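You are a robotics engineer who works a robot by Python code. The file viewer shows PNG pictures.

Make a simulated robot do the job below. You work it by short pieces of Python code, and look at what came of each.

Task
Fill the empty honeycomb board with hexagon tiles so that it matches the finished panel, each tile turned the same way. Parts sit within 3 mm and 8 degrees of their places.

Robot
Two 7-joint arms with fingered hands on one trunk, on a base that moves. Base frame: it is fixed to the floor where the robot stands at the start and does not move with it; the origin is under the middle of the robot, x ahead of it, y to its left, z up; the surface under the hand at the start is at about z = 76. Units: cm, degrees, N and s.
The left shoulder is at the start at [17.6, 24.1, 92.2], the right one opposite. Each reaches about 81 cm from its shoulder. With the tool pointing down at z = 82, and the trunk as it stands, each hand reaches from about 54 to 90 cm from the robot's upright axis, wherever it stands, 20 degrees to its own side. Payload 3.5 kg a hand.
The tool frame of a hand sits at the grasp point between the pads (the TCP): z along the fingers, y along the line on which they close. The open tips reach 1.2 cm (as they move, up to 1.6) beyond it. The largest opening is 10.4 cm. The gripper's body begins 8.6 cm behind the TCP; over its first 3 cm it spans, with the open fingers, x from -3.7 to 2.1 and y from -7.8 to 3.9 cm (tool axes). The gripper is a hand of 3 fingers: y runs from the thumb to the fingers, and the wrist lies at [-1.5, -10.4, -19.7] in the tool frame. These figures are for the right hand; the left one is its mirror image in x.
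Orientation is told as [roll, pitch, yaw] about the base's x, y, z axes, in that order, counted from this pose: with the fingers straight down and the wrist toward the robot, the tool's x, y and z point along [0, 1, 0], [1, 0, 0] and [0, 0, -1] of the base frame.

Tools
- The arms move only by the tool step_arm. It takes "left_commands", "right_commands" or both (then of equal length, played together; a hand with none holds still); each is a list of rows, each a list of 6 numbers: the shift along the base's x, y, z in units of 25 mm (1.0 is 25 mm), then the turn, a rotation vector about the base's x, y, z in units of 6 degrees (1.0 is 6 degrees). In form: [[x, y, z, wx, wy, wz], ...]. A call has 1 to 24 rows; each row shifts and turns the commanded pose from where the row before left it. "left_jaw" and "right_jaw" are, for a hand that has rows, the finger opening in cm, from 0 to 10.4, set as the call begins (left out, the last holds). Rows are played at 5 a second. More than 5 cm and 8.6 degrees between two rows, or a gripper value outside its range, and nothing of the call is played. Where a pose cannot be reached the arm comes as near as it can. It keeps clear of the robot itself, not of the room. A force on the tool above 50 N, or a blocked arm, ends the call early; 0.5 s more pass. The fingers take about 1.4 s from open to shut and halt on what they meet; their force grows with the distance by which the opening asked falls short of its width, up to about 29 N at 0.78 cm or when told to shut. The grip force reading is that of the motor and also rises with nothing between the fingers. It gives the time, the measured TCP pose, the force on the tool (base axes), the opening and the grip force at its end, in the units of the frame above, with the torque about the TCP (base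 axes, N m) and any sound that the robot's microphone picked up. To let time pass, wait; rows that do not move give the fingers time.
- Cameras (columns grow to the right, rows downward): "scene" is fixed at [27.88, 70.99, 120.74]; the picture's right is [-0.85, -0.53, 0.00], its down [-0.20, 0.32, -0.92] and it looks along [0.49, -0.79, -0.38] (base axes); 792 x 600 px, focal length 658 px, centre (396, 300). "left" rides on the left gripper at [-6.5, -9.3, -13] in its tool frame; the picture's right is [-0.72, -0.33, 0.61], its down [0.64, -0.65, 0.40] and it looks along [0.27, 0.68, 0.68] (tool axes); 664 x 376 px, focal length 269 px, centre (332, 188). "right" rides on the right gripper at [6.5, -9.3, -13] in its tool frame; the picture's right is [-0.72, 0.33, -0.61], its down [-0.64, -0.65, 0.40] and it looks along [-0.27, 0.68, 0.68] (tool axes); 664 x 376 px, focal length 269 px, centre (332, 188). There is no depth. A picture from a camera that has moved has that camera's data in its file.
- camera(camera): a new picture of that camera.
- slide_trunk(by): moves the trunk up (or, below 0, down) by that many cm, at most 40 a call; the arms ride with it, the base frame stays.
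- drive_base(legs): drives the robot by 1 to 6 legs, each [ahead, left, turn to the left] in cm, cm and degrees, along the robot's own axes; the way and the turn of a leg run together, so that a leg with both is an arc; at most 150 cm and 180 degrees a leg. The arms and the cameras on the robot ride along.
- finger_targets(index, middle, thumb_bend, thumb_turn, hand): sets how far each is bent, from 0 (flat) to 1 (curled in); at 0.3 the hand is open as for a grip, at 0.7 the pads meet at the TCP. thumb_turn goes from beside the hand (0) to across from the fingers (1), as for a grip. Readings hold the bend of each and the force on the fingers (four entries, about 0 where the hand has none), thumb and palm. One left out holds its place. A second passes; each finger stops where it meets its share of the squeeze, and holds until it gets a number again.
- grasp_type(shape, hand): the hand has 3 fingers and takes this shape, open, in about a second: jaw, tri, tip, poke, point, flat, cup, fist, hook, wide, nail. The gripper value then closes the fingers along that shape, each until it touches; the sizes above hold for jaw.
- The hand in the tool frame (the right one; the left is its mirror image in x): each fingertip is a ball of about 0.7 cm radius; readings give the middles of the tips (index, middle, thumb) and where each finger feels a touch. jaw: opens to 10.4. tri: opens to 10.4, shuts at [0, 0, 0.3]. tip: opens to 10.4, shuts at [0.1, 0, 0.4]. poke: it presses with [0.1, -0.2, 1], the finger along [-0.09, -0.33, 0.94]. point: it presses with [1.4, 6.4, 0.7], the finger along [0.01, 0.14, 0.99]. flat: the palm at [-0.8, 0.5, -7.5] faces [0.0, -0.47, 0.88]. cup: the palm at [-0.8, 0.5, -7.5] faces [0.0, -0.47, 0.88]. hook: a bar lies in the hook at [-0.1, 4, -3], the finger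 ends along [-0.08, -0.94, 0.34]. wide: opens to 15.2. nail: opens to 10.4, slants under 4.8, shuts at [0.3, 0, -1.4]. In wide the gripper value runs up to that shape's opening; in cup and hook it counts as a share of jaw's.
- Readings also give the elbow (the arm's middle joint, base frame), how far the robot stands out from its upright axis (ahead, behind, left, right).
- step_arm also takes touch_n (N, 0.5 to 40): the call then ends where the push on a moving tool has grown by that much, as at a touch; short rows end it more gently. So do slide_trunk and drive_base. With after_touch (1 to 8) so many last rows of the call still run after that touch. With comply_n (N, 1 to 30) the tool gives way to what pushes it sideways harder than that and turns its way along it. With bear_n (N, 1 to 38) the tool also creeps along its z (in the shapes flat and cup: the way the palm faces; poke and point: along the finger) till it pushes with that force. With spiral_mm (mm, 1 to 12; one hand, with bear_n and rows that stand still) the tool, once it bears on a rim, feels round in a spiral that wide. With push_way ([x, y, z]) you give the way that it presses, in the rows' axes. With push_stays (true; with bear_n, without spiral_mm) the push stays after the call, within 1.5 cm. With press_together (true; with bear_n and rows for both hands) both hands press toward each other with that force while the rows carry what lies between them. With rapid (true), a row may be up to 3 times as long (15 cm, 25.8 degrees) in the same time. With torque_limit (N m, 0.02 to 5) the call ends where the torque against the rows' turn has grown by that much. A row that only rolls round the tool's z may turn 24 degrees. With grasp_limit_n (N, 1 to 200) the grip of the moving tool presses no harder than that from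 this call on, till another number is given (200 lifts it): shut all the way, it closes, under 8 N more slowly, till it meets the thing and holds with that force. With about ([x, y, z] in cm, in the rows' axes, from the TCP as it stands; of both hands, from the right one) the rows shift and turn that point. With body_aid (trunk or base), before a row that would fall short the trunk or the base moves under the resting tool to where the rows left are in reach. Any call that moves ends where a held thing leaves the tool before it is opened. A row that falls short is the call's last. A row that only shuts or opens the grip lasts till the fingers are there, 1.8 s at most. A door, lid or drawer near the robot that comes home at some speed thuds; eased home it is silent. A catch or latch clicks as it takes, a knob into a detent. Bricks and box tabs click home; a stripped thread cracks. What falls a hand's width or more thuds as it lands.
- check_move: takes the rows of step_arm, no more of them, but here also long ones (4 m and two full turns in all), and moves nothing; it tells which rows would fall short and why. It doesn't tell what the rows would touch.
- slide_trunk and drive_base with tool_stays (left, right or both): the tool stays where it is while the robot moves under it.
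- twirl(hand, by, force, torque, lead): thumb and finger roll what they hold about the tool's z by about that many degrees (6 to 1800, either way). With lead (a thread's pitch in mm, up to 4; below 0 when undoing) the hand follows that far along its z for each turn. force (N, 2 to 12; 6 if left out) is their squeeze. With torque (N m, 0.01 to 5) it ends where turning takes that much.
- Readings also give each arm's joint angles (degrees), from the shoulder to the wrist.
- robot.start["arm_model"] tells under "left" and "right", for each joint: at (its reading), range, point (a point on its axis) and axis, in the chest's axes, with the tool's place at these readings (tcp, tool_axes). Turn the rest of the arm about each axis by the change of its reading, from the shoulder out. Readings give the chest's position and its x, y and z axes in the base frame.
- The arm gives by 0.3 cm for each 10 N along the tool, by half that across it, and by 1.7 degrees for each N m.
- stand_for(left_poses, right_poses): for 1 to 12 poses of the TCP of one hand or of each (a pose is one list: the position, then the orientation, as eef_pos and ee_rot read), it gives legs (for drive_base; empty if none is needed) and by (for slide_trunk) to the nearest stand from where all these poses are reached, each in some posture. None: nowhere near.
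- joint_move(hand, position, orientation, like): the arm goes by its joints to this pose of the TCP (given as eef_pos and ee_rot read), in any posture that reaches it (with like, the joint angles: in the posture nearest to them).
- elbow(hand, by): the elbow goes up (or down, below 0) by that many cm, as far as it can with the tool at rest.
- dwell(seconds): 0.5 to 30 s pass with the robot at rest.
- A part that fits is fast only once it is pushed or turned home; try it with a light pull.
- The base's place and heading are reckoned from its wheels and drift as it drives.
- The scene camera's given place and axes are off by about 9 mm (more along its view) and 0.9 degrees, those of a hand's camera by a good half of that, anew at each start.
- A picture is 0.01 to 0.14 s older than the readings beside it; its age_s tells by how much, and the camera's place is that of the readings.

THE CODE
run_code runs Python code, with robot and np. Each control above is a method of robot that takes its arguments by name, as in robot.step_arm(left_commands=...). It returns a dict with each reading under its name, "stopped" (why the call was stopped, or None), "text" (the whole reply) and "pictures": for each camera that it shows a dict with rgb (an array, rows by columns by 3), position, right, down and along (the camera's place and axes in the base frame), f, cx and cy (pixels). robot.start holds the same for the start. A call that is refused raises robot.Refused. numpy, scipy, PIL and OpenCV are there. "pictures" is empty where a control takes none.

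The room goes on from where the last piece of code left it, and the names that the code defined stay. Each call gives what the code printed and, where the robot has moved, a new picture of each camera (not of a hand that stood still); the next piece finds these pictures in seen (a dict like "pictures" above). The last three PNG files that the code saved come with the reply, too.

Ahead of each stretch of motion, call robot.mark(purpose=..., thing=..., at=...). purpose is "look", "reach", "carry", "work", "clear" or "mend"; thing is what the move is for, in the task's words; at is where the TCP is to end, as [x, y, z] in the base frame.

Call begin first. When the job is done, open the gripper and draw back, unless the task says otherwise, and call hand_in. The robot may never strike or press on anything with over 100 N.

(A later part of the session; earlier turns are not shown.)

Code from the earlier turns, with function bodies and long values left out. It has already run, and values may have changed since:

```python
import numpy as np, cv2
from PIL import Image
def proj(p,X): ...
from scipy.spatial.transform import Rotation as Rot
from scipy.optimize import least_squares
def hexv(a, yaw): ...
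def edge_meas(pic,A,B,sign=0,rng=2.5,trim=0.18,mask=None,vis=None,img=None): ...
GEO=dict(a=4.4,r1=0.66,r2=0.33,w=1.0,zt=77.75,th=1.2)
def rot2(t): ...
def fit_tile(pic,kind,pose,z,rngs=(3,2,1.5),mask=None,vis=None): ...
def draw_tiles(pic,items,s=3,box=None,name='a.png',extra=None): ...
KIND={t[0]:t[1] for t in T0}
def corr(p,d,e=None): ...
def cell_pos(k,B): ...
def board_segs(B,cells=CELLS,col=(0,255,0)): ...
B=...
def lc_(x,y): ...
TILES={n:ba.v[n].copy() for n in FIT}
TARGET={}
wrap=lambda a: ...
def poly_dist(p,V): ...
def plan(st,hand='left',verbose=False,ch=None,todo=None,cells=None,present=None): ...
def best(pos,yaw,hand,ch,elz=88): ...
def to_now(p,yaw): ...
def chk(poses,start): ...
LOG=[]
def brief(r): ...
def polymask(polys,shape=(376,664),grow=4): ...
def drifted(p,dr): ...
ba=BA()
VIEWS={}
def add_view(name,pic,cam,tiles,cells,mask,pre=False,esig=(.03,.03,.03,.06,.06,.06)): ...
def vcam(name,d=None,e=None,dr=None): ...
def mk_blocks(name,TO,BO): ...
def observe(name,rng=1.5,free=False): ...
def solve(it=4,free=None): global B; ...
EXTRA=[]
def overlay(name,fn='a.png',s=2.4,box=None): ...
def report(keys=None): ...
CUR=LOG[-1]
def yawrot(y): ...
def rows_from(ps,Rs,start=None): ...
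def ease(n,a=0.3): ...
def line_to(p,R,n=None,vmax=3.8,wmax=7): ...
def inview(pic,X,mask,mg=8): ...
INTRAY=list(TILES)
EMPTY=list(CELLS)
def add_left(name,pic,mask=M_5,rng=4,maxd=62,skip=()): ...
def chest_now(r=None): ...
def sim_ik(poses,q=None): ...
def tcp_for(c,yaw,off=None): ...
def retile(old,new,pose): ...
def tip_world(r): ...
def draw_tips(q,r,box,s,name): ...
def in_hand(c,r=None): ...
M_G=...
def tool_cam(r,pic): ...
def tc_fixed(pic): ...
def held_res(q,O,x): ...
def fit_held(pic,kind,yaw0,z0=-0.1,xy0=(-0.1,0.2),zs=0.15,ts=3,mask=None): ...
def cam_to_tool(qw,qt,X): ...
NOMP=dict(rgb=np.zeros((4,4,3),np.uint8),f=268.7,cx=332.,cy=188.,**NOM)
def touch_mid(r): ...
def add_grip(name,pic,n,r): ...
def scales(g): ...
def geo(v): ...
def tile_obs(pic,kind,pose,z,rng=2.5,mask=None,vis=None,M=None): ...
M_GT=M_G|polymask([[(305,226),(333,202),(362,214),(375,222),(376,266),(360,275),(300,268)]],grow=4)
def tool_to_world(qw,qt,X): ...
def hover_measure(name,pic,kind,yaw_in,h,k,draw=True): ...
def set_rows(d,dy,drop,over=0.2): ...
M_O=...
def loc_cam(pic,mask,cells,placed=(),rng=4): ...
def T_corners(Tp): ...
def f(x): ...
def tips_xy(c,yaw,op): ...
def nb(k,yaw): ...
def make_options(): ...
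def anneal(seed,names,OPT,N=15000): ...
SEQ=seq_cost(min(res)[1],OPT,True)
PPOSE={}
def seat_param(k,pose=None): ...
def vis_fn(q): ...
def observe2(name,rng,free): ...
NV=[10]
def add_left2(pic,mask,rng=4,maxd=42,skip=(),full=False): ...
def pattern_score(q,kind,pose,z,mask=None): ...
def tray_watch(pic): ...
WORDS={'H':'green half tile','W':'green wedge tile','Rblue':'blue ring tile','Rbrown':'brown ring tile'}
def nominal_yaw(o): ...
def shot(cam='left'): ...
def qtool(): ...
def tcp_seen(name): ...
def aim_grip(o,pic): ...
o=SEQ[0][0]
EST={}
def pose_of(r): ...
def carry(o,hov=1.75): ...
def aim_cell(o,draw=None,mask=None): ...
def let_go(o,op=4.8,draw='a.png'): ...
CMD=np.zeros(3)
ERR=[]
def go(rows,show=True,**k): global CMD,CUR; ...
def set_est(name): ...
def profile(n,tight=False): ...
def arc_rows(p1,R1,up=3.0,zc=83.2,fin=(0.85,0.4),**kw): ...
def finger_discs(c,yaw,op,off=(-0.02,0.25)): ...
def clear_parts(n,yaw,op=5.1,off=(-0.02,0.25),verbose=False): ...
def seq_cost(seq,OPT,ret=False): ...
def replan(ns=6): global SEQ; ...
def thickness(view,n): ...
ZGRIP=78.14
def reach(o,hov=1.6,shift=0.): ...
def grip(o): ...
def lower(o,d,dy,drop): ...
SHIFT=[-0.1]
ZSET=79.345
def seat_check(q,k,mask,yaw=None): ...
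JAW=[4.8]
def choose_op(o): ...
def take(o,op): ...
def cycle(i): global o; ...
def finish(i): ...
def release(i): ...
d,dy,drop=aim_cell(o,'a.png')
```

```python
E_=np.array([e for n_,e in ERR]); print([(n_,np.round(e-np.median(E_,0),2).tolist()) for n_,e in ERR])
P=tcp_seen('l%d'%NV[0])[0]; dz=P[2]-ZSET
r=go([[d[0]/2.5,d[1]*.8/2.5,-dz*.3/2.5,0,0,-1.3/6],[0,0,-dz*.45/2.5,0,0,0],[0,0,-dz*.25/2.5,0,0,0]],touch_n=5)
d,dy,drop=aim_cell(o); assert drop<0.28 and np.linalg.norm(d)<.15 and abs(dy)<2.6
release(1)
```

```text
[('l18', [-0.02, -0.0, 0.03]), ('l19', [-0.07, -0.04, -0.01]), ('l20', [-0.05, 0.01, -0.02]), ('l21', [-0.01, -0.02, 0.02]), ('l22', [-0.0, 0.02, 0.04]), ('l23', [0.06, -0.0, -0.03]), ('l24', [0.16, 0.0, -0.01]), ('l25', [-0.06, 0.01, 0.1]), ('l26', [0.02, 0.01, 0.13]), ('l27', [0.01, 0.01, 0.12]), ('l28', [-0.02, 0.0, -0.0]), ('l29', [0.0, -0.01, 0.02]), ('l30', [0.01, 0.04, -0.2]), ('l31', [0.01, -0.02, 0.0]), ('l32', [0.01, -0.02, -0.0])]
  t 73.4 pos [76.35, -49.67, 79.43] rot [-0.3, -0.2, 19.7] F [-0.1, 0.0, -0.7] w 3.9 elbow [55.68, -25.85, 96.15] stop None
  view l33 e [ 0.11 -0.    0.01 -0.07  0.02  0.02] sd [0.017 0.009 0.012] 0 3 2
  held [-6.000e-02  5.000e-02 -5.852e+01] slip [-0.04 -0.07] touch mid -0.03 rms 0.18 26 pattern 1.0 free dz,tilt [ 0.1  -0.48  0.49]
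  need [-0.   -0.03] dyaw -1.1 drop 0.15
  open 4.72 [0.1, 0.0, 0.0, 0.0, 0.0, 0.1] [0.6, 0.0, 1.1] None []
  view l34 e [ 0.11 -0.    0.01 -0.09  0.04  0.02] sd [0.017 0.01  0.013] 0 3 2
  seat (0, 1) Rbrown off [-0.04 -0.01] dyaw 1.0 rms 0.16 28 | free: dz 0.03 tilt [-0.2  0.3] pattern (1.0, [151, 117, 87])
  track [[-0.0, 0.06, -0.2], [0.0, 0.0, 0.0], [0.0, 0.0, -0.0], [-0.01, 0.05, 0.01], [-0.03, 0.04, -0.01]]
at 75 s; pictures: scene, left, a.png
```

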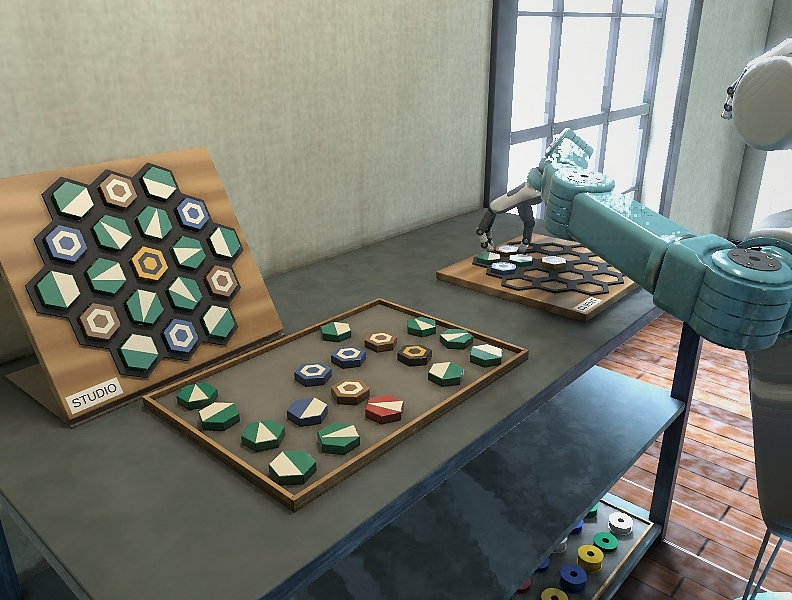

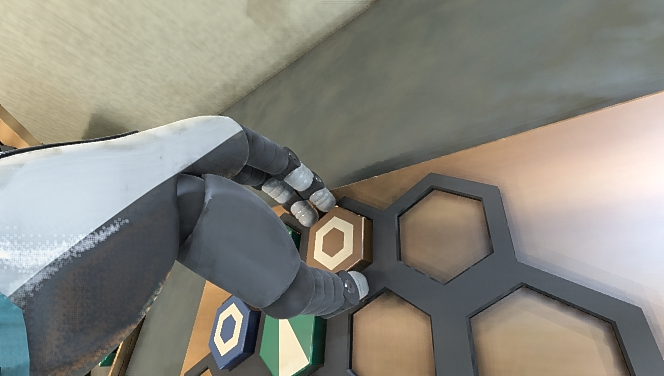

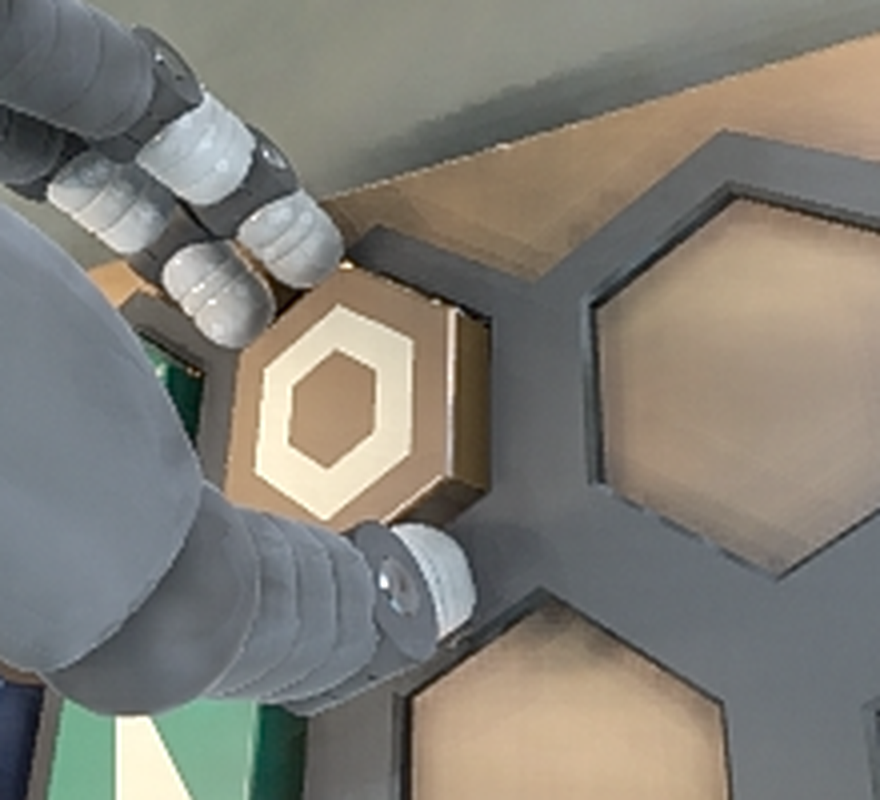

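```python
BASE=[np.median(np.array([e for n_,e in ERR]),0)]
def settled(P):
    S_=CMD+BASE[0]
    if np.abs(S_-P).max()>0.4: print('  commanded and seen pose differ',np.round(P-S_,2)); return P
    return 0.75*S_+0.25*P
def set_est(name):
    P,yw,U=tcp_seen(name); Rm=Rot.from_rotvec(0.5*np.cross([0,0,1],U))*yawrot(yw); S_=CMD+BASE[0]
    EST.update(t=CUR['t'],p=S_ if np.abs(S_-P).max()<0.4 else P,R=Rm); ERR.append((name,P-CMD))
def take(o,op):
    name='l%d'%NV[0]; n=o['n']; P,yw,U=tcp_seen(name); P=settled(P); y1=nominal_yaw(o)
    d=np.r_[tcp_for(TILES[n],y1,o.get('off')),ZGRIP]-P; dy=float(wrap(y1-yw))*.7; lev=-np.degrees(np.cross([0,0,1],U))*.4
    fr=[.15,.27,.28,.2,.1]; rows=[[0,0,d[2]*f/2.5,0,0,0] for f in fr]; rows[0][:2]=d[:2]/2.5; rows[0][3:]=[lev[0]/6,lev[1]/6,dy/6]
    r=go(rows,touch_n=5,show=False,**({} if op==JAW[0] else dict(left_jaw=op))); print('  down',r['left_eef_pos'],r['left_force'],r['left_finger forces'],r.get('left_touch'),r['stopped']); assert not r['stopped'] and max(r['left_finger forces'])<2.5
    grip(o)
def lower(o,d,dy,drop):
    P,yw,U=tcp_seen('l%d'%NV[0]); Ps=settled(P); d=d+(P-Ps)[:2]; drop=drop-(P-Ps)[2]
    dz=min(Ps[2]-ZSET,drop-0.09); lev=-np.degrees(np.cross([0,0,1],U))*.4; dy*=.65
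    fr=[.12,.33,.3,.17,.08]; rows=[[0,0,-dz*f/2.5,0,0,0] for f in fr]; rows[0][:2]=d/2.5; rows[0][3:]=[lev[0]/6,lev[1]/6,dy/6]
    r=go(rows,touch_n=5,show=False); print('  lowered',r['left_eef_pos'],r['left_force'],r['left_finger forces'],r.get('left_touch'),r['stopped'])
    d,dy,drop=aim_cell(o)
    assert drop<0.29 and np.linalg.norm(d)<0.15 and abs(dy)<2.6 and not r['stopped'],'not in the opening'
def release(i):
    o,cl,nf,nt=SEQ[i]; JAW[0]=4.55 if nf or nt else 4.8; SHIFT[0]=-0.06 if nf else 0.04 if nt else 0; let_go(o,JAW[0])
    print('  track',[np.round(e-BASE[0],2).tolist() for n_,e in ERR[-5:]])
set_est('l%d'%NV[0]); cycle(2)
```

```text
U3 -> (1, 3) neighbour at fingers/thumb False False
  tray (scene camera): changed or hidden: []
  opening [ 5.12 -0.04  0.22  0.39  1.49]
  t 78.6 pos [78.17, 2.69, 79.93] rot [-0.1, 0.2, -45.2] F [-0.1, 0.3, 0.3] w 4.77 elbow [45.68, 18.4, 93.44] stop None
  tile U3 shift [ 0.04 -0.08 -0.2 ] rms 0.17 28 pattern 1.0 [88, 102, 125]
  view l35 e [-0.06  0.06  0.04 -0.01  0.02  0.09] sd [0.015 0.012 0.011] 6 0 0
  correction [-0.05  0.03 -1.75] -0.1 tilt [ 0.17 -0.06]
  down [78.08, 2.69, 78.06] [0.9, -0.3, 0.2] [0.1, 0.1, 0.0, 0.0, 0.0, 0.0] None None
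  grip w 4.03 f 9.8 [5.5, 3.0, 0.1, 0.0, 8.5, 0.0] [[-0.58, 2.09, 0.45], [1.09, 2.06, 0.35], [0.04, -2.37, 0.34]] [-0.5, -0.3, -0.5]
  view l36 e [-0.08  0.04 -0.08  0.03 -0.02 -0.01] sd [0.013 0.01  0.01 ] 6 0 0
  in hand [-0.07  0.21 -0.08] 59.2 touch mid -0.15 moved [ 0.01 -0.01 -0.67] z 78.13
  t 85.8 pos [69.32, -58.18, 80.07] rot [0.0, -0.2, -39.2] F [1.1, -0.6, -0.3] w 4.03 elbow [57.43, -23.09, 95.74] stop None
  view l37 e [ 0.11 -0.03 -0.06  0.02 -0.05  0.05] sd [0.015 0.017 0.013] 0 4 1
  held [-0.06  0.22 59.04] slip [0.01 0.  ] touch mid -0.11 rms 0.2 25 pattern 1.0 free dz,tilt [ 0.06 -1.33  0.28]
  need [-0.04  0.  ] dyaw 0.2 drop 0.92
  lowered [69.18, -58.19, 79.37] [-1.0, 0.6, 0.2] [5.7, 2.9, 0.0, 0.0, 8.8, 0.0] [[-0.63, 2.09, 0.45], [1.07, 2.23, 0.26], [0.01, -2.3, 0.34]] None
  view l38 e [ 0.02 -0.01  0.05  0.05 -0.01  0.05] sd [0.011 0.016 0.012] 0 4 1
  held [-0.06  0.22 59.05] slip [0.01 0.  ] touch mid -0.07 rms 0.2 25 pattern 1.0 free dz,tilt [ 0.07 -1.36  0.28]
  need [0.04 0.07] dyaw 0.2 drop 0.3
Traceback (most recent call last):
  File "code50", line 26, in <module>
    set_est('l%d'%NV[0]); cycle(2)
                          ~~~~~^^^
  File "code47", line 30, in cycle
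    op=choose_op(o); reach(o,shift=SHIFT[0]); aim_grip(o,shot()); set_est('l%d'%NV[0]); take(o,op); finish(i)
                                                                                                    ~~~~~~^^^
  File "code47", line 32, in finish
    o,cl,nf,nt=SEQ[i]; carry(o,hov=0.9); lower(o,*aim_cell(o)); release(i)
                                         ~~~~~^^^^^^^^^^^^^^^^
  File "code50", line 22, in lower
    assert drop<0.29 and np.linalg.norm(d)<0.15 and abs(dy)<2.6 and not r['stopped'],'not in the opening'
           ^^^^^^^^^^^^^^^^^^^^^^^^^^^^^^^^^^^^^^^^^^^^^^^^^^^^^^^^^^^^^^^^^^^^^^^^^
AssertionError: not in the opening
at 87 s; pictures: scene, left
```

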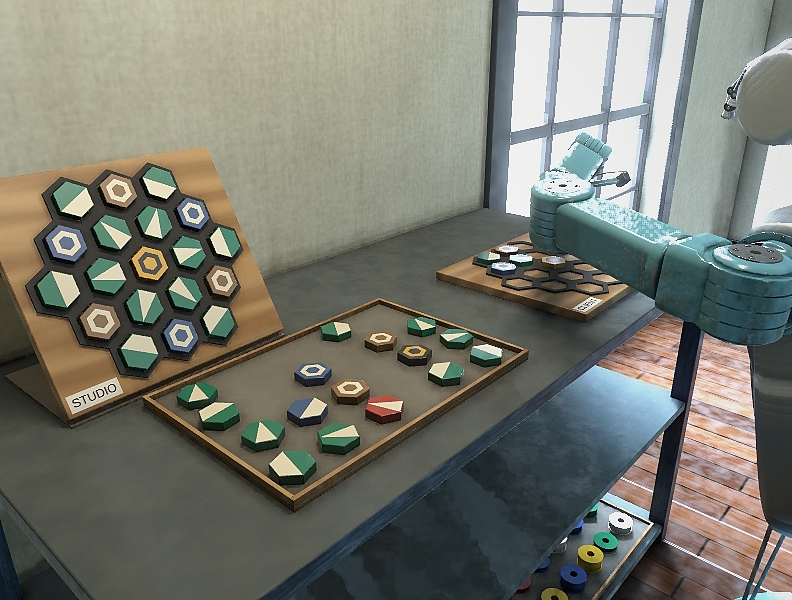

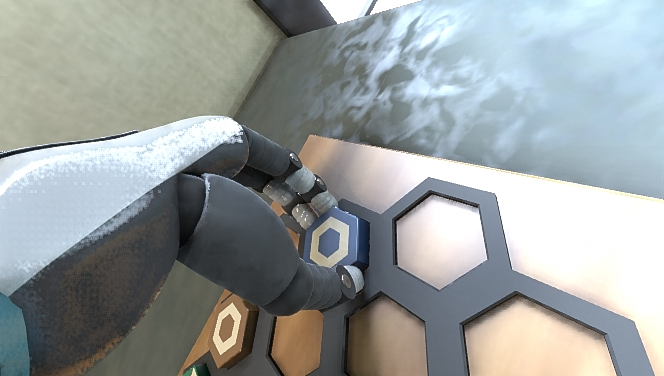

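```python
def nudge(o,d,dy,drop):
    P=tcp_seen('l%d'%NV[0])[0]; dz=float(np.clip(min(P[2]-(ZSET-.06),drop-.12),0,.3))
    r=go([[d[0]*.85/2.5,d[1]*.85/2.5,-dz*.4/2.5,0,0,dy*.7/6],[0,0,-dz*.6/2.5,0,0,0]],touch_n=6,show=False); print('  eased',r['left_eef_pos'],r['left_force'],r['left_finger forces'],r['stopped'])
    d,dy,drop=aim_cell(o); assert drop<0.33 and np.linalg.norm(d)<0.11 and abs(dy)<2.4 and not r['stopped'],'not in the opening'
def lower(o,d,dy,drop):
    P,yw,U=tcp_seen('l%d'%NV[0]); Ps=settled(P); d=d+(P-Ps)[:2]; drop=drop-(P-Ps)[2]
    dz=min(Ps[2]-ZSET+(0.03 if o['h'][2]>-.15 else 0),drop-0.09); lev=-np.degrees(np.cross([0,0,1],U))*.4; dy*=.65
    fr=[.12,.33,.3,.17,.08]; rows=[[0,0,-dz*f/2.5,0,0,0] for f in fr]; rows[0][:2]=d/2.5; rows[0][3:]=[lev[0]/6,lev[1]/6,dy/6]
    r=go(rows,touch_n=5,show=False); print('  lowered',r['left_eef_pos'],r['left_force'],r['left_finger forces'],r.get('left_touch'),r['stopped'])
    d,dy,drop=aim_cell(o); assert not r['stopped'] and drop<.5 and np.linalg.norm(d)<.22,'not in the opening'
    inside=drop<0.27 and np.linalg.norm(d)<0.15 and abs(dy)<2.6; centred=drop<0.34 and np.linalg.norm(d)<0.065 and abs(dy)<1.6
    if not(inside or centred): nudge(o,d,dy,drop)
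nudge(o,*aim_cell(o)); release(2)
```

```text
view l39 e [ 0.02 -0.01  0.05  0.05 -0.01  0.06] sd [0.011 0.016 0.012] 0 4 1
  held [-0.06  0.22 59.04] slip [0.01 0.  ] touch mid -0.07 rms 0.2 25 pattern 1.0 free dz,tilt [ 0.07 -1.35  0.28]
  need [0.04 0.07] dyaw 0.2 drop 0.3
  eased [69.22, -58.12, 79.36] [-0.2, -0.4, 1.5] [5.7, 3.0, 0.0, 0.0, 11.0, 0.1] None
  view l40 e [ 0.05 -0.05 -0.04  0.02 -0.04  0.09] sd [0.011 0.016 0.012] 0 4 1
  held [-0.06  0.22 59.05] slip [0.01 0.  ] touch mid -0.09 rms 0.2 25 pattern 1.0 free dz,tilt [ 0.07 -1.38  0.3 ]
  need [-0.04  0.03] dyaw 0.2 drop 0.27
  open 4.72 [0.0, 0.4, 0.0, 0.0, 1.3, 0.0] [0.1, -0.2, 1.9] [None, [0.72, 2.93, 1.18], [-0.38, -3.49, 1.07]] []
  view l41 e [ 0.06 -0.04 -0.04  0.02 -0.03  0.1 ] sd [0.011 0.016 0.012] 0 4 1
  seat (1, 3) Rblue off [ 0.02 -0.07] dyaw -0.4 rms 0.15 27 | free: dz 0.04 tilt [0.1 0.6] pattern (1.0, [100, 118, 152])
  track [[0.03, -0.0, 0.02], [-0.03, -0.07, 0.01], [-0.03, -0.07, 0.01], [0.02, -0.09, 0.05], [0.01, -0.09, 0.02]]
at 89 s; pictures: scene, left, a.png
```

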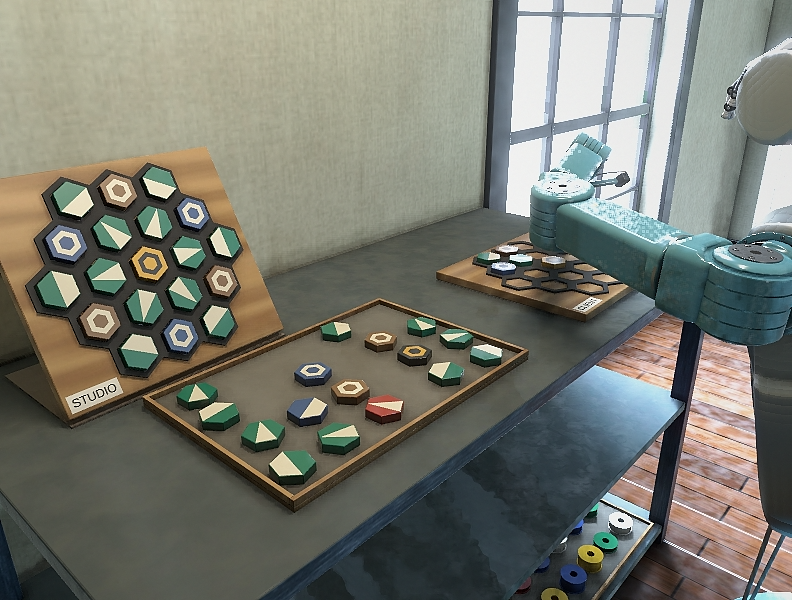

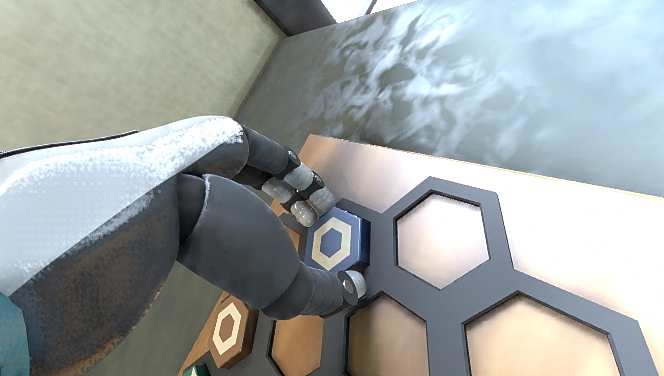

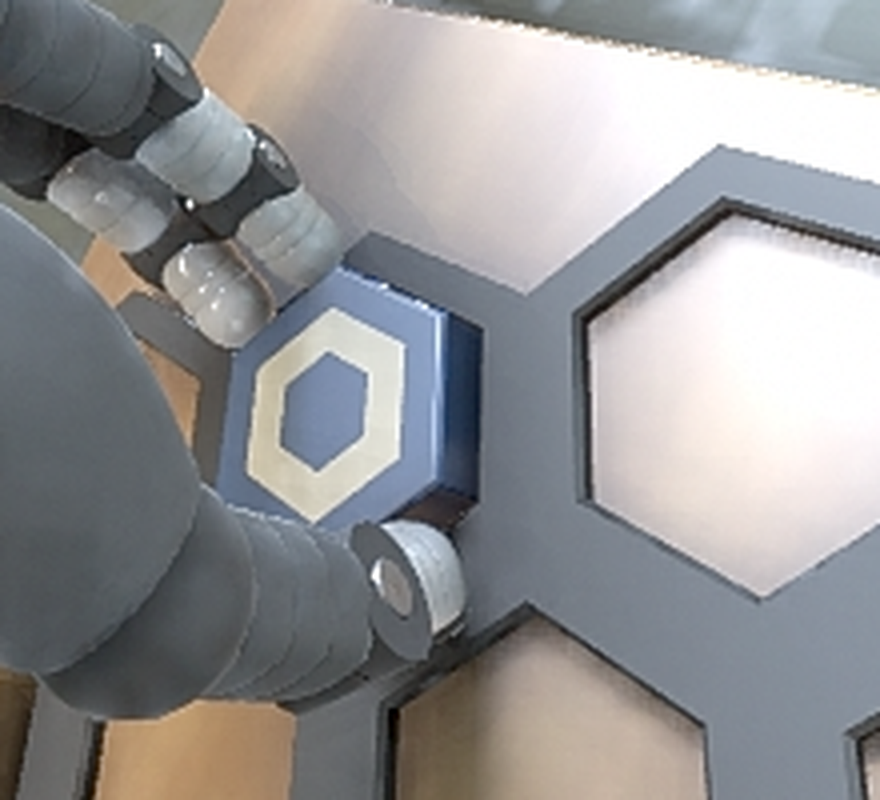

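```python
ZGRIP=78.16; cycle(3)
```

```text
W5 -> (1, 2) neighbour at fingers/thumb False True
  tray (scene camera): changed or hidden: []
  opening [ 5.12 -0.04  0.22  0.39  0.45]
  t 93.1 pos [74.18, -11.54, 79.84] rot [-0.1, 0.0, -28.8] F [-0.1, -0.4, 0.1] w 4.84 elbow [49.0, 16.32, 92.84] stop None
  tile W5 shift [-0.25 -0.05 -0.35] rms 0.12 12 pattern 1.0 [62, 115, 88]
  view l42 e [ 0.19  0.03  0.08 -0.02 -0.04  0.03] sd [0.017 0.019 0.026] 3 0 0
  correction [-0.04  0.06 -1.79] 0.0 tilt [0.08 0.03]
  down [74.19, -11.52, 78.3] [-0.2, -0.6, 0.1] [0.1, 0.0, 0.0, 0.0, 0.0, 0.0] None None
  grip w 4.04 f 10.1 [4.7, 2.0, 0.0, 0.0, 6.7, 0.0] [[-0.54, 2.16, 0.35], [1.07, 2.12, 0.4], [-0.01, -2.22, 0.41]] [-0.4, 1.2, 0.1]
  view l43 e [ 0.07  0.07 -0.11 -0.04  0.08  0.03] sd [0.015 0.019 0.027] 3 0 0
  in hand [-0.11  0.2  -0.3 ] 0.4 touch mid -0.04 moved [-0.03 -0.01  0.41] z 78.14
  t 99.2 pos [70.36, -52.26, 80.39] rot [0.2, -0.2, -40.0] F [-0.1, -0.9, -0.2] w 3.69 elbow [60.15, -17.02, 94.68] stop None
Traceback (most recent call last):
  File "code52", line 2, in <module>
    ZGRIP=78.16; cycle(3)
                 ~~~~~^^^
  File "code47", line 30, in cycle
    op=choose_op(o); reach(o,shift=SHIFT[0]); aim_grip(o,shot()); set_est('l%d'%NV[0]); take(o,op); finish(i)
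                                                                                                    ~~~~~~^^^
  File "code47", line 32, in finish
    o,cl,nf,nt=SEQ[i]; carry(o,hov=0.9); lower(o,*aim_cell(o)); release(i)
                       ~~~~~^^^^^^^^^^^
  File "code39", line 30, in carry
    r=go(rows); assert not r['stopped'] and 3.7<r['left_grip_width']<4.3
                       ^^^^^^^^^^^^^^^^^^^^^^^^^^^^^^^^^^^^^^^^^^^^^^^^^
AssertionError
at 99 s; pictures: scene, left
```

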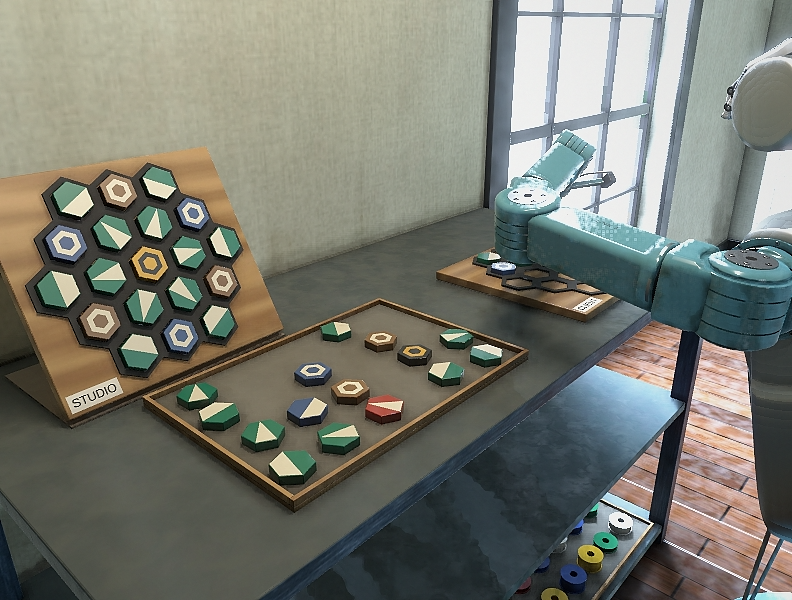

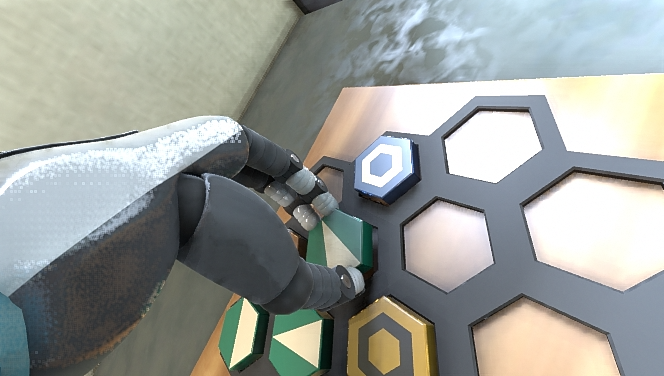

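```python
print(CUR['text'][:520])
pic=shot(); print(np.round(fit_held(pic,'W',o['yin'],o['h'][2],o['h'][:2])[2],2), np.round(fit_held(VIEWS['l43']['pic'],'W',o['yin'],o['h'][2],o['h'][:2])[2],2))
a=np.hstack([VIEWS['l43']['pic']['rgb'][180:310,285:395],pic['rgb'][180:310,285:395]])
Image.fromarray((255*(a/255.)**0.65).astype(np.uint8)).resize((a.shape[1]*7,a.shape[0]*7),Image.LANCZOS).save('b.png')
try: d,dy,drop=aim_cell(o,'a.png')
except AssertionError as e: print('check failed')
```

```text
t: 99.2
left_eef_pos: [70.36, -52.26, 80.39]
left_ee_rot: [0.2, -0.2, -40.0]
left_force: [-0.1, -0.9, -0.2]
left_moment: [0.01, 0.03, 0.0]
left_grip_width: 3.69
left_grip_force: 10.3
left_shape: jaw
left_bend: [0.56, 0.56, 0.55, 1.0]
left_finger forces: [5.7, 3.4, 0.1, 0.0, 8.2, 0.0]
left_fingertips: [[-0.56, 2.53, 0.4], [1.11, 2.62, 0.37], [0.05, -2.78, 0.26]]
left_touch: [[-0.62, 1.98, 0.47], [1.13, 2.08, 0.36], [0.1, -2.37, 0.48]]
left_joint angles: [120.0, 13.0, -80.7, 77.9, 63.2, -76.5, 50.6]
left_elbow: [60.1
[-0.31  0.15 -0.67 -0.24 -0.96 -1.34] [-0.26  0.1   0.47 -0.11 -0.76 -0.11]
  view l44 e [ 0.05 -0.01  0.07  0.   -0.1   0.01] sd [0.012 0.011 0.008] 0 5 4
  held [-0.24  0.18 -0.15] slip [-0.13 -0.01] touch mid -0.17 rms 0.16 10 pattern 1.0 free dz,tilt [ 0.05 -0.96 -1.37]
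  need [0.09 0.05] dyaw 0.1 drop 0.97
at 99 s; pictures: b.png, a.png
```

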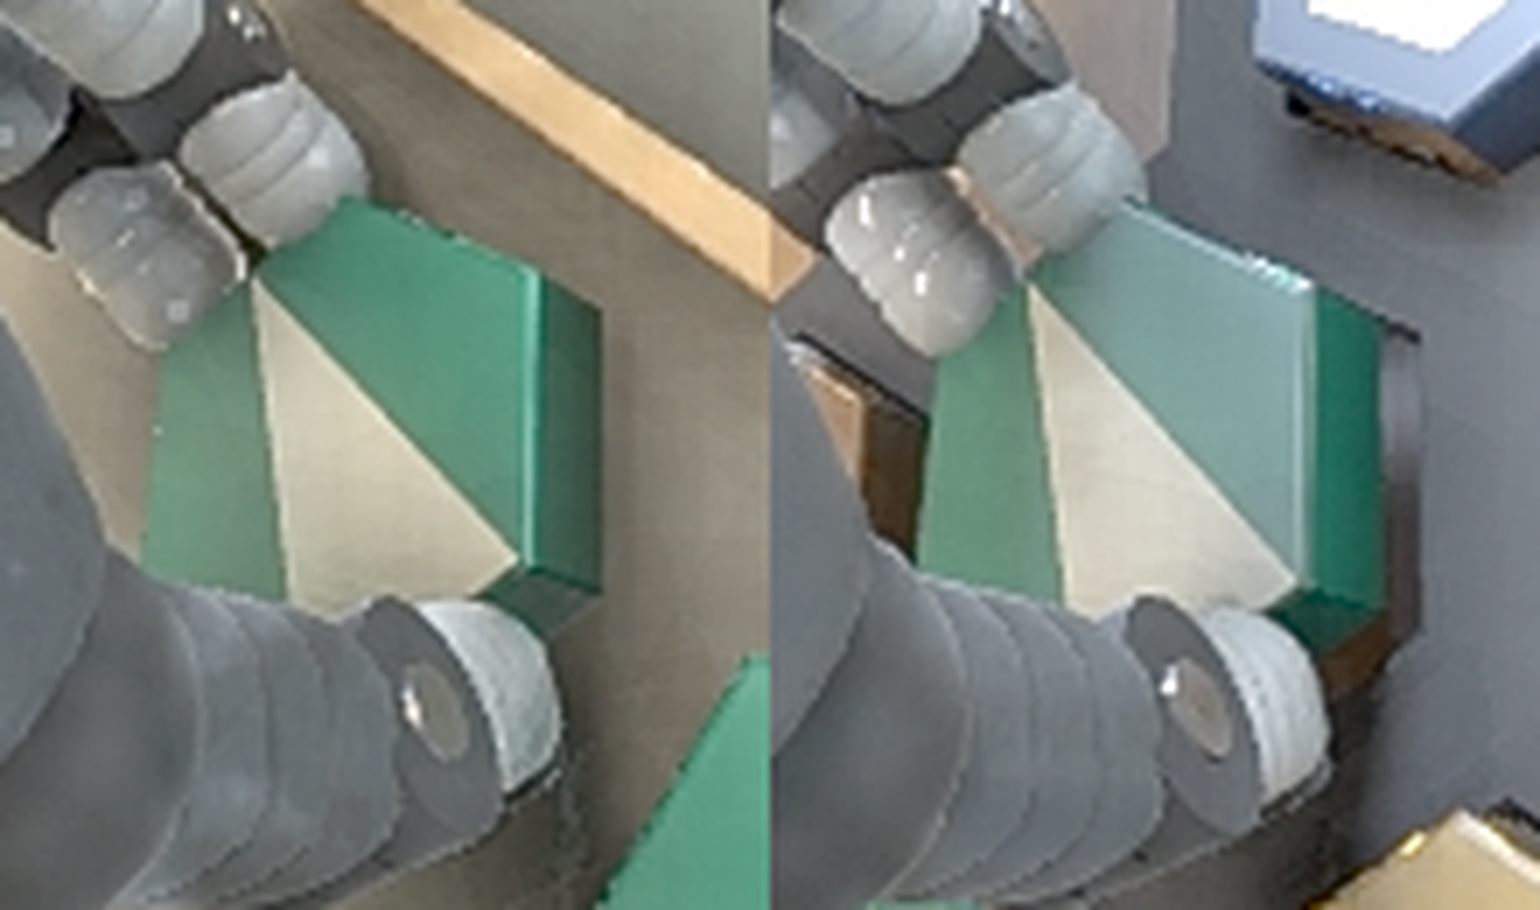

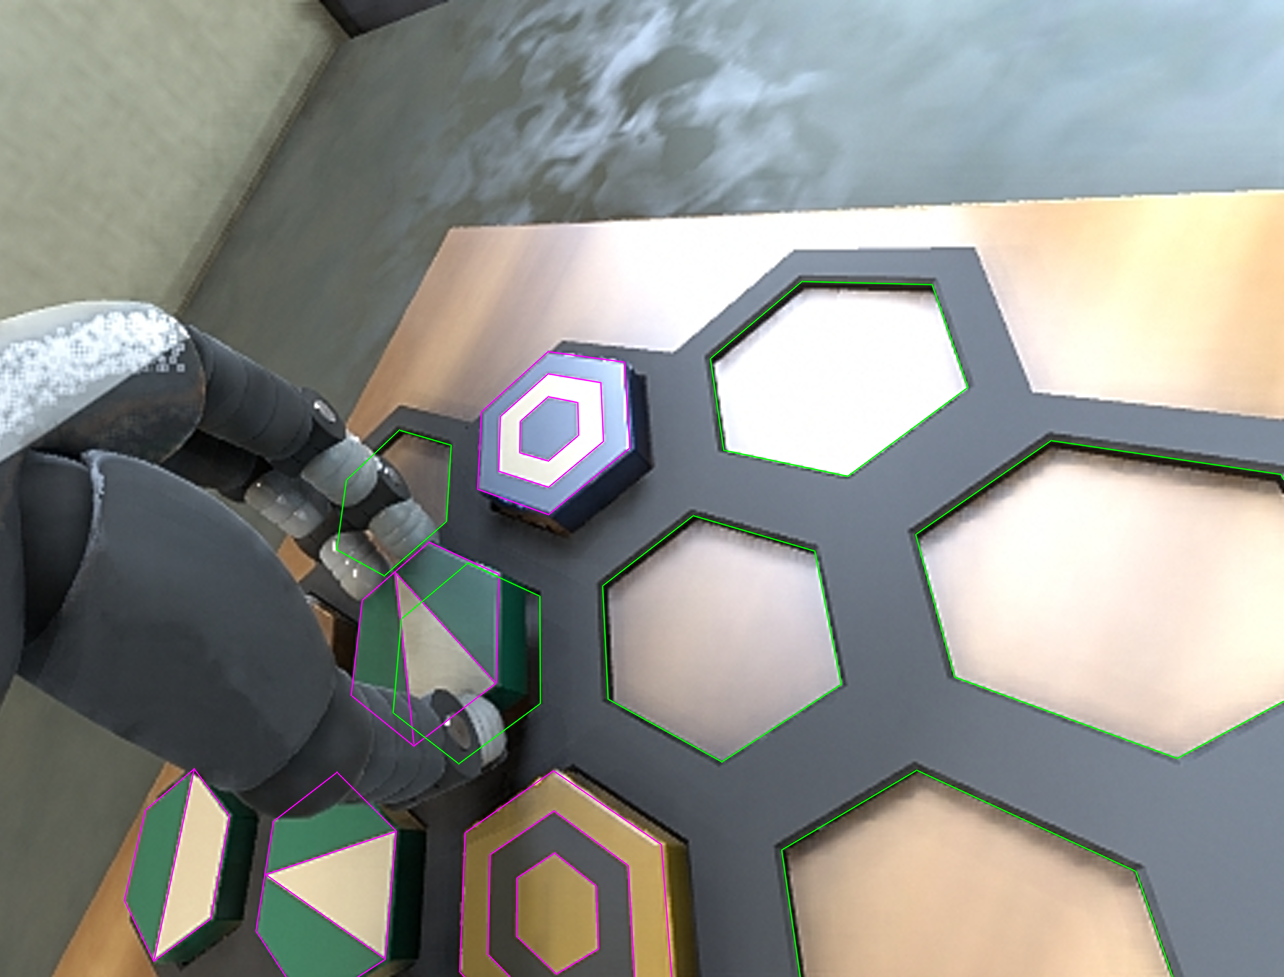

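```python
ZGRIP=78.10
def aim_cell(o,draw=None,mask=None):
    k=o['k']; kind=KIND[o['n']]; pic=shot(); name=add_left2(pic,M_GT,skip=(k,)); set_est(name); qw,qt=vcam(name),qtool()
    h=cam_to_tool(vcam(o['gview']),qt,[*TILES[o['gname']][:2],GEO['zt']])+[0,0,o.get('dz',0)]
    pose,e,x,sd,_,n=fit_held(pic,kind,o['yin'],h[2],h[:2]); sc,col=pattern_score(tc_fixed(pic),kind,pose,h[2],M_G)
    W=tool_to_world(qw,qt,[pose[0],pose[1],h[2]]); ywt=tcp_seen(name)[1]+pose[2]
    dy=B[2]+TARGET[k][1]-ywt; dy=(dy+30)%60-30 if kind[0]=='R' else float(wrap(dy)); d=cell_pos(k,B)-W[:2]; drop=W[2]-(B[3]-B[6]+1.2)
    T=CUR.get('left_touch'); tm=touch_mid(CUR) if T and all(t is not None for t in T) else np.nan
    print('  held',np.round(pose,2).tolist(),'slip',np.round(pose[:2]-h[:2],2),'touch mid',round(tm,2),'rms',round(e,2),n,'pattern',round(sc,2),'free dz,tilt',np.round(x[3:]-[h[2],0,0],2))
    print('  need',np.round(d,2),'dyaw',round(dy,1),'drop',round(drop,2))
    if draw: draw_tiles(qw,[(kind,np.r_[W[:2],ywt],W[2])]+[(KIND[PPOSE[c]],ba.v[PPOSE[c]],ba.v['zp'][0]) for c in VIEWS[name]['placed']],2.6,(170,0,664,376),draw,board_segs(B,EMPTY))
    assert e<.45 and sc>.88 and np.linalg.norm(pose[:2]-h[:2])<.25 and np.abs(ba.v['e'+name][:3]).max()<.3 and np.linalg.norm(d)<.8 and abs(dy)<5,'check'
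    return d,dy,drop
o['dz']=-0.05; lower(o,*aim_cell(o)); release(3)
```

```text
view l45 e [ 0.05 -0.01  0.07  0.   -0.1   0.01] sd [0.01  0.01  0.007] 0 5 4
  held [-0.19, 0.21, -0.2] slip [-0.09  0.01] touch mid -0.17 rms 0.16 10 pattern 1.0 free dz,tilt [ 0.07 -0.86 -1.45]
  need [0.04 0.06] dyaw 0.2 drop 0.92
  lowered [70.36, -52.18, 79.64] [0.2, -0.3, 1.4] [6.1, 3.0, 0.1, 0.0, 8.4, 0.0] [[-0.63, 2.01, 0.31], [1.09, 2.05, 0.42], [0.03, -2.3, 0.62]] None
  view l46 e [-0.02 -0.06 -0.03 -0.06 -0.05 -0.04] sd [0.009 0.009 0.007] 0 5 4
  held [-0.22, 0.17, 0.74] slip [-0.12 -0.03] touch mid -0.14 rms 0.23 10 pattern 1.0 free dz,tilt [ 0.18 -2.86 -2.29]
  need [0.02 0.04] dyaw -0.7 drop 0.26
  open 4.47 [0.1, 0.0, 0.0, 0.0, 0.1, 0.0] [-0.8, 0.0, -1.0] None []
  view l47 e [ 0.04  0.07  0.04 -0.04 -0.03  0.08] sd [0.009 0.009 0.007] 0 4 4
  seat (1, 2) W off [ 0.03 -0.06] dyaw -0.2 rms 0.12 10 | free: dz 0.13 tilt [-1.  1.] pattern (1.0, [72, 108, 105])
  track [[0.05, -0.04, 0.09], [0.02, -0.12, 0.07], [0.02, -0.12, 0.07], [0.04, -0.06, 0.19], [0.04, -0.06, 0.08]]
at 102 s; pictures: scene, left, a.png
```

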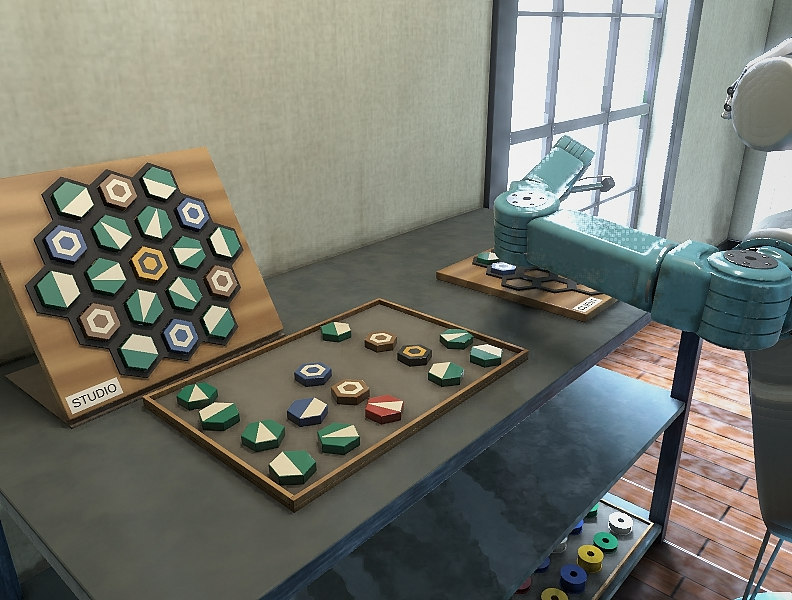

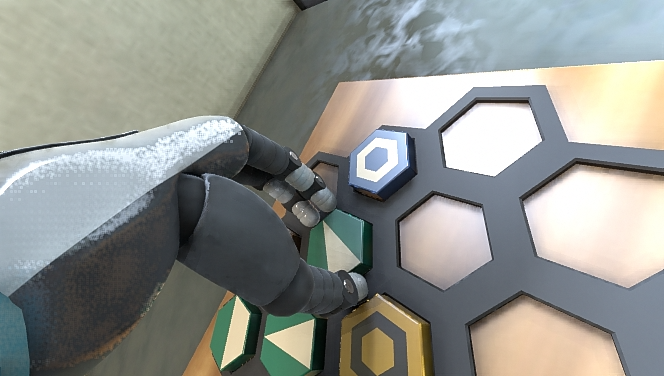

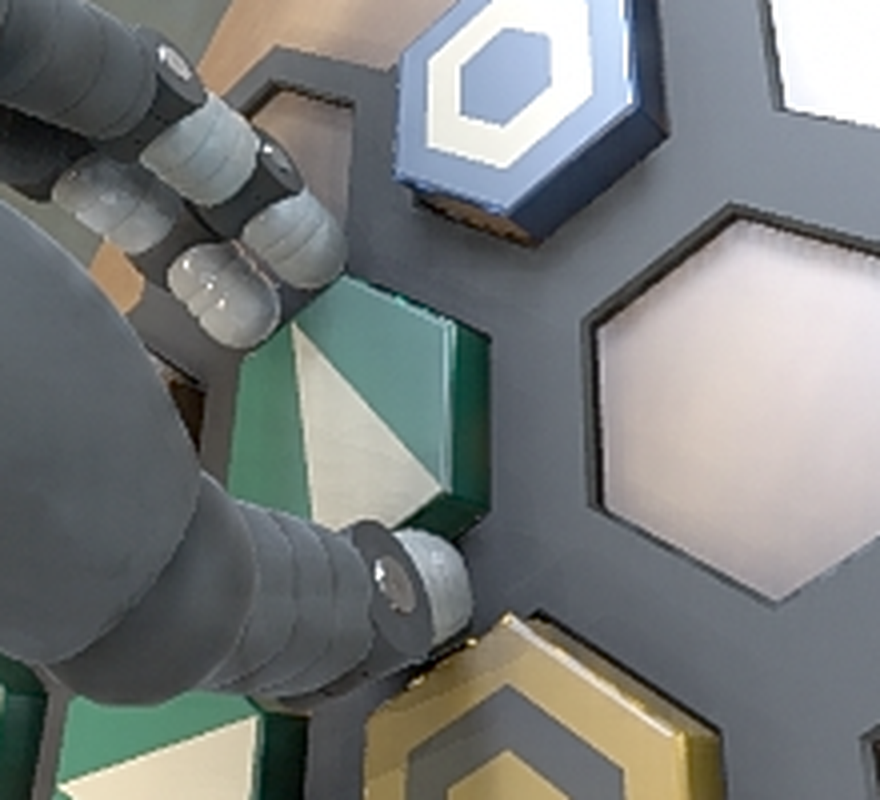

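```python
def carry(o,hov=0.9):
    k=o['k']; h=o['h']; y2=B[2]+TARGET[k][1]-o['yin']
    y2=o['y2']+((y2-o['y2']+30)%60-30 if KIND[o['n']][0]=='R' else float(wrap(y2-o['y2']))); assert abs(y2-o['y2'])<8
    g=tcp_for(cell_pos(k,B),y2,h[:2]-[0.025,0]); zs=B[3]-B[6]+1.2-h[2]
    robot.mark(purpose='carry',thing=WORDS[KIND[o['n']]]+' to its cell',at=[float(g[0]),float(g[1]),float(zs)])
    rows=arc_rows([*g,zs+hov],yawrot(y2),up=3.0,zc=83.2); assert len(rows)<=24,len(rows)
    tx=robot.check_move(left_commands=rows.tolist())['text']; assert tx.startswith('every row is in reach'),tx
    r=go(rows); assert not r['stopped'] and 3.6<r['left_grip_width']<4.3
def seats_multi(views=None):
    for k,nm in PPOSE.items():
        obs=[]
        for v,V in VIEWS.items():
            if k in V['placed'] and (views is None or v in views):
                q=vcam(v); O=tile_obs(q,KIND[nm],ba.v[nm],ba.v['zp'][0],2,V['mask'])
                if len(O)>=6: obs.append((q,O))
        if not obs: print(k,'no view'); continue
        z=ba.v['zp'][0]; f=lambda x: np.concatenate([held_res(q,O,x)/.2 for q,O in obs]+[[(x[3]-z)/.5],x[4:]/8])
        r=least_squares(f,np.r_[ba.v[nm],z,0,0],loss='soft_l1'); x=r.x; sd=np.sqrt(np.diag(np.linalg.inv(r.jac.T@r.jac)))
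        print(k,KIND[nm],'off',np.round(x[:2]-cell_pos(k,B),2),'dyaw',round(x[2]-B[2]-TARGET[k][1],1),'dz',round(x[3]-z,2),'+-',round(sd[3],2),'tilt',np.round(x[4:],1),len(obs))
cycle(4); print(solve(2)); report(['geo','B','dleft','zp']); seats_multi()
```

```text
H6 -> (2, 0) neighbour at fingers/thumb False False
  tray (scene camera): changed or hidden: []
  opening [ 5.   -0.04  0.22  0.33  0.39]
  t 105.2 pos [61.21, -7.59, 79.95] rot [0.0, 0.0, -100.0] F [0.3, 1.3, 0.7] w 4.49 elbow [43.62, 19.94, 93.68] stop None
  tile H6 shift [-0.02 -0.09 -0.07] rms 0.12 10 pattern 0.78 [79, 103, 101]
Traceback (most recent call last):
  File "code55", line 21, in <module>
    cycle(4); print(solve(2)); report(['geo','B','dleft','zp']); seats_multi()
    ~~~~~^^^
  File "code47", line 30, in cycle
    op=choose_op(o); reach(o,shift=SHIFT[0]); aim_grip(o,shot()); set_est('l%d'%NV[0]); take(o,op); finish(i)
                                              ~~~~~~~~^^^^^^^^^^
  File "code38", line 73, in aim_grip
    assert np.linalg.norm(p[:2]-TILES[n][:2])<.45 and e<.45 and sc>.88 and len(O)>=8,'tile is not where it was'
           ^^^^^^^^^^^^^^^^^^^^^^^^^^^^^^^^^^^^^^^^^^^^^^^^^^^^^^^^^^^^^^^^^^^^^^^^^
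AssertionError: tile is not where it was
at 105 s; pictures: scene, left
```

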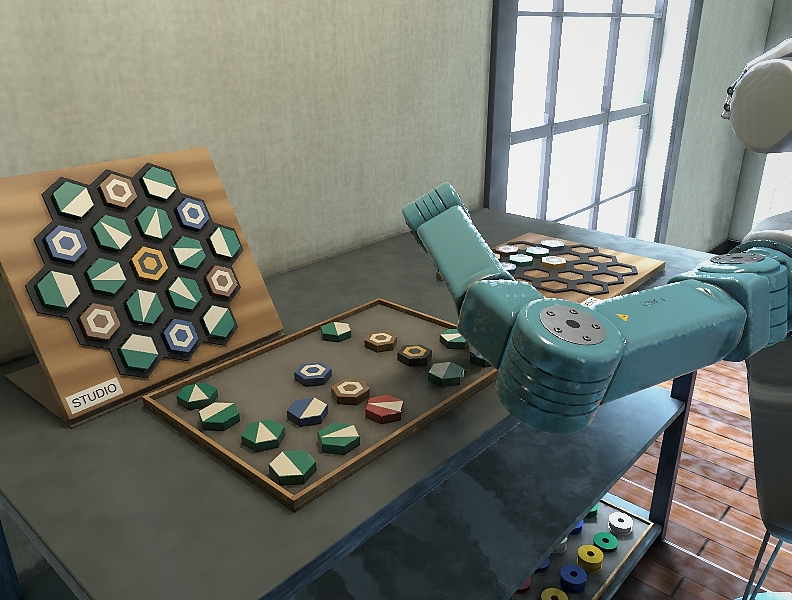

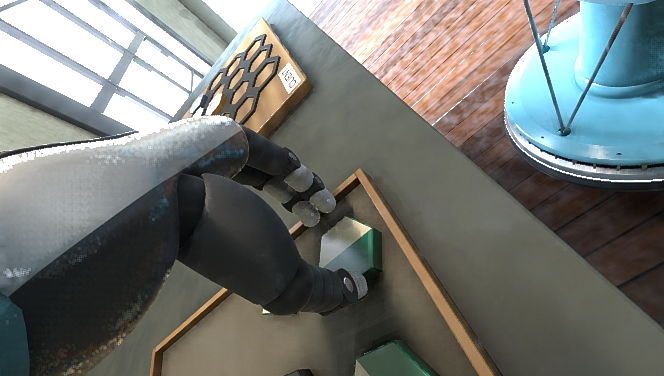

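```python
def aim_grip(o,pic):
    n=o['n']; q=corr(pic,ba.v['dleft'])
    p,e,O=fit_tile(q,KIND[n],TILES[n],GEO['zt'],(5,2.5,1.5),M_O); sc,col=pattern_score(q,KIND[n],p,GEO['zt'],M_O)
    print('  tile',n,'shift',np.round(p-TILES[n],2),'rms',round(e,2),len(O),'pattern',round(sc,2),col)
    assert np.linalg.norm(p[:2]-TILES[n][:2])<.45 and e<.45 and sc>o.get('minsc',.85) and len(O)>=7,'tile is not where it was'
    name=add_left2(pic,M_O); P,yw,U=tcp_seen(name); y1=nominal_yaw(o)
    d=np.r_[tcp_for(TILES[n],y1,o.get('off')),ZGRIP]-P
    print('  correction',np.round(d,2),round(float(wrap(y1-yw)),1),'vs commanded',np.round(P-CMD-BASE[0],2))
o['minsc']=.6; aim_grip(o,shot()); set_est('l%d'%NV[0])
q=dict(vcam('l%d'%NV[0])); q['rgb']=(255*(q['rgb']/255.)**0.65).astype(np.uint8)
draw_tiles(q,[(KIND[n],TILES[n],GEO['zt']) for n in ('H6','H5')],5,(260,160,480,376),'a.png')
```

```text
tile H6 shift [-0.02 -0.09 -0.06] rms 0.12 10 pattern 0.79 [84, 111, 108]
  view l48 e [ 0.01  0.08 -0.    0.02 -0.01  0.01] sd [0.028 0.04  0.048] 1 1 0
  correction [ 0.13 -0.03 -1.74] 0.2 vs commanded [-0.13  0.03  0.14]
at 105 s; pictures: a.png
```

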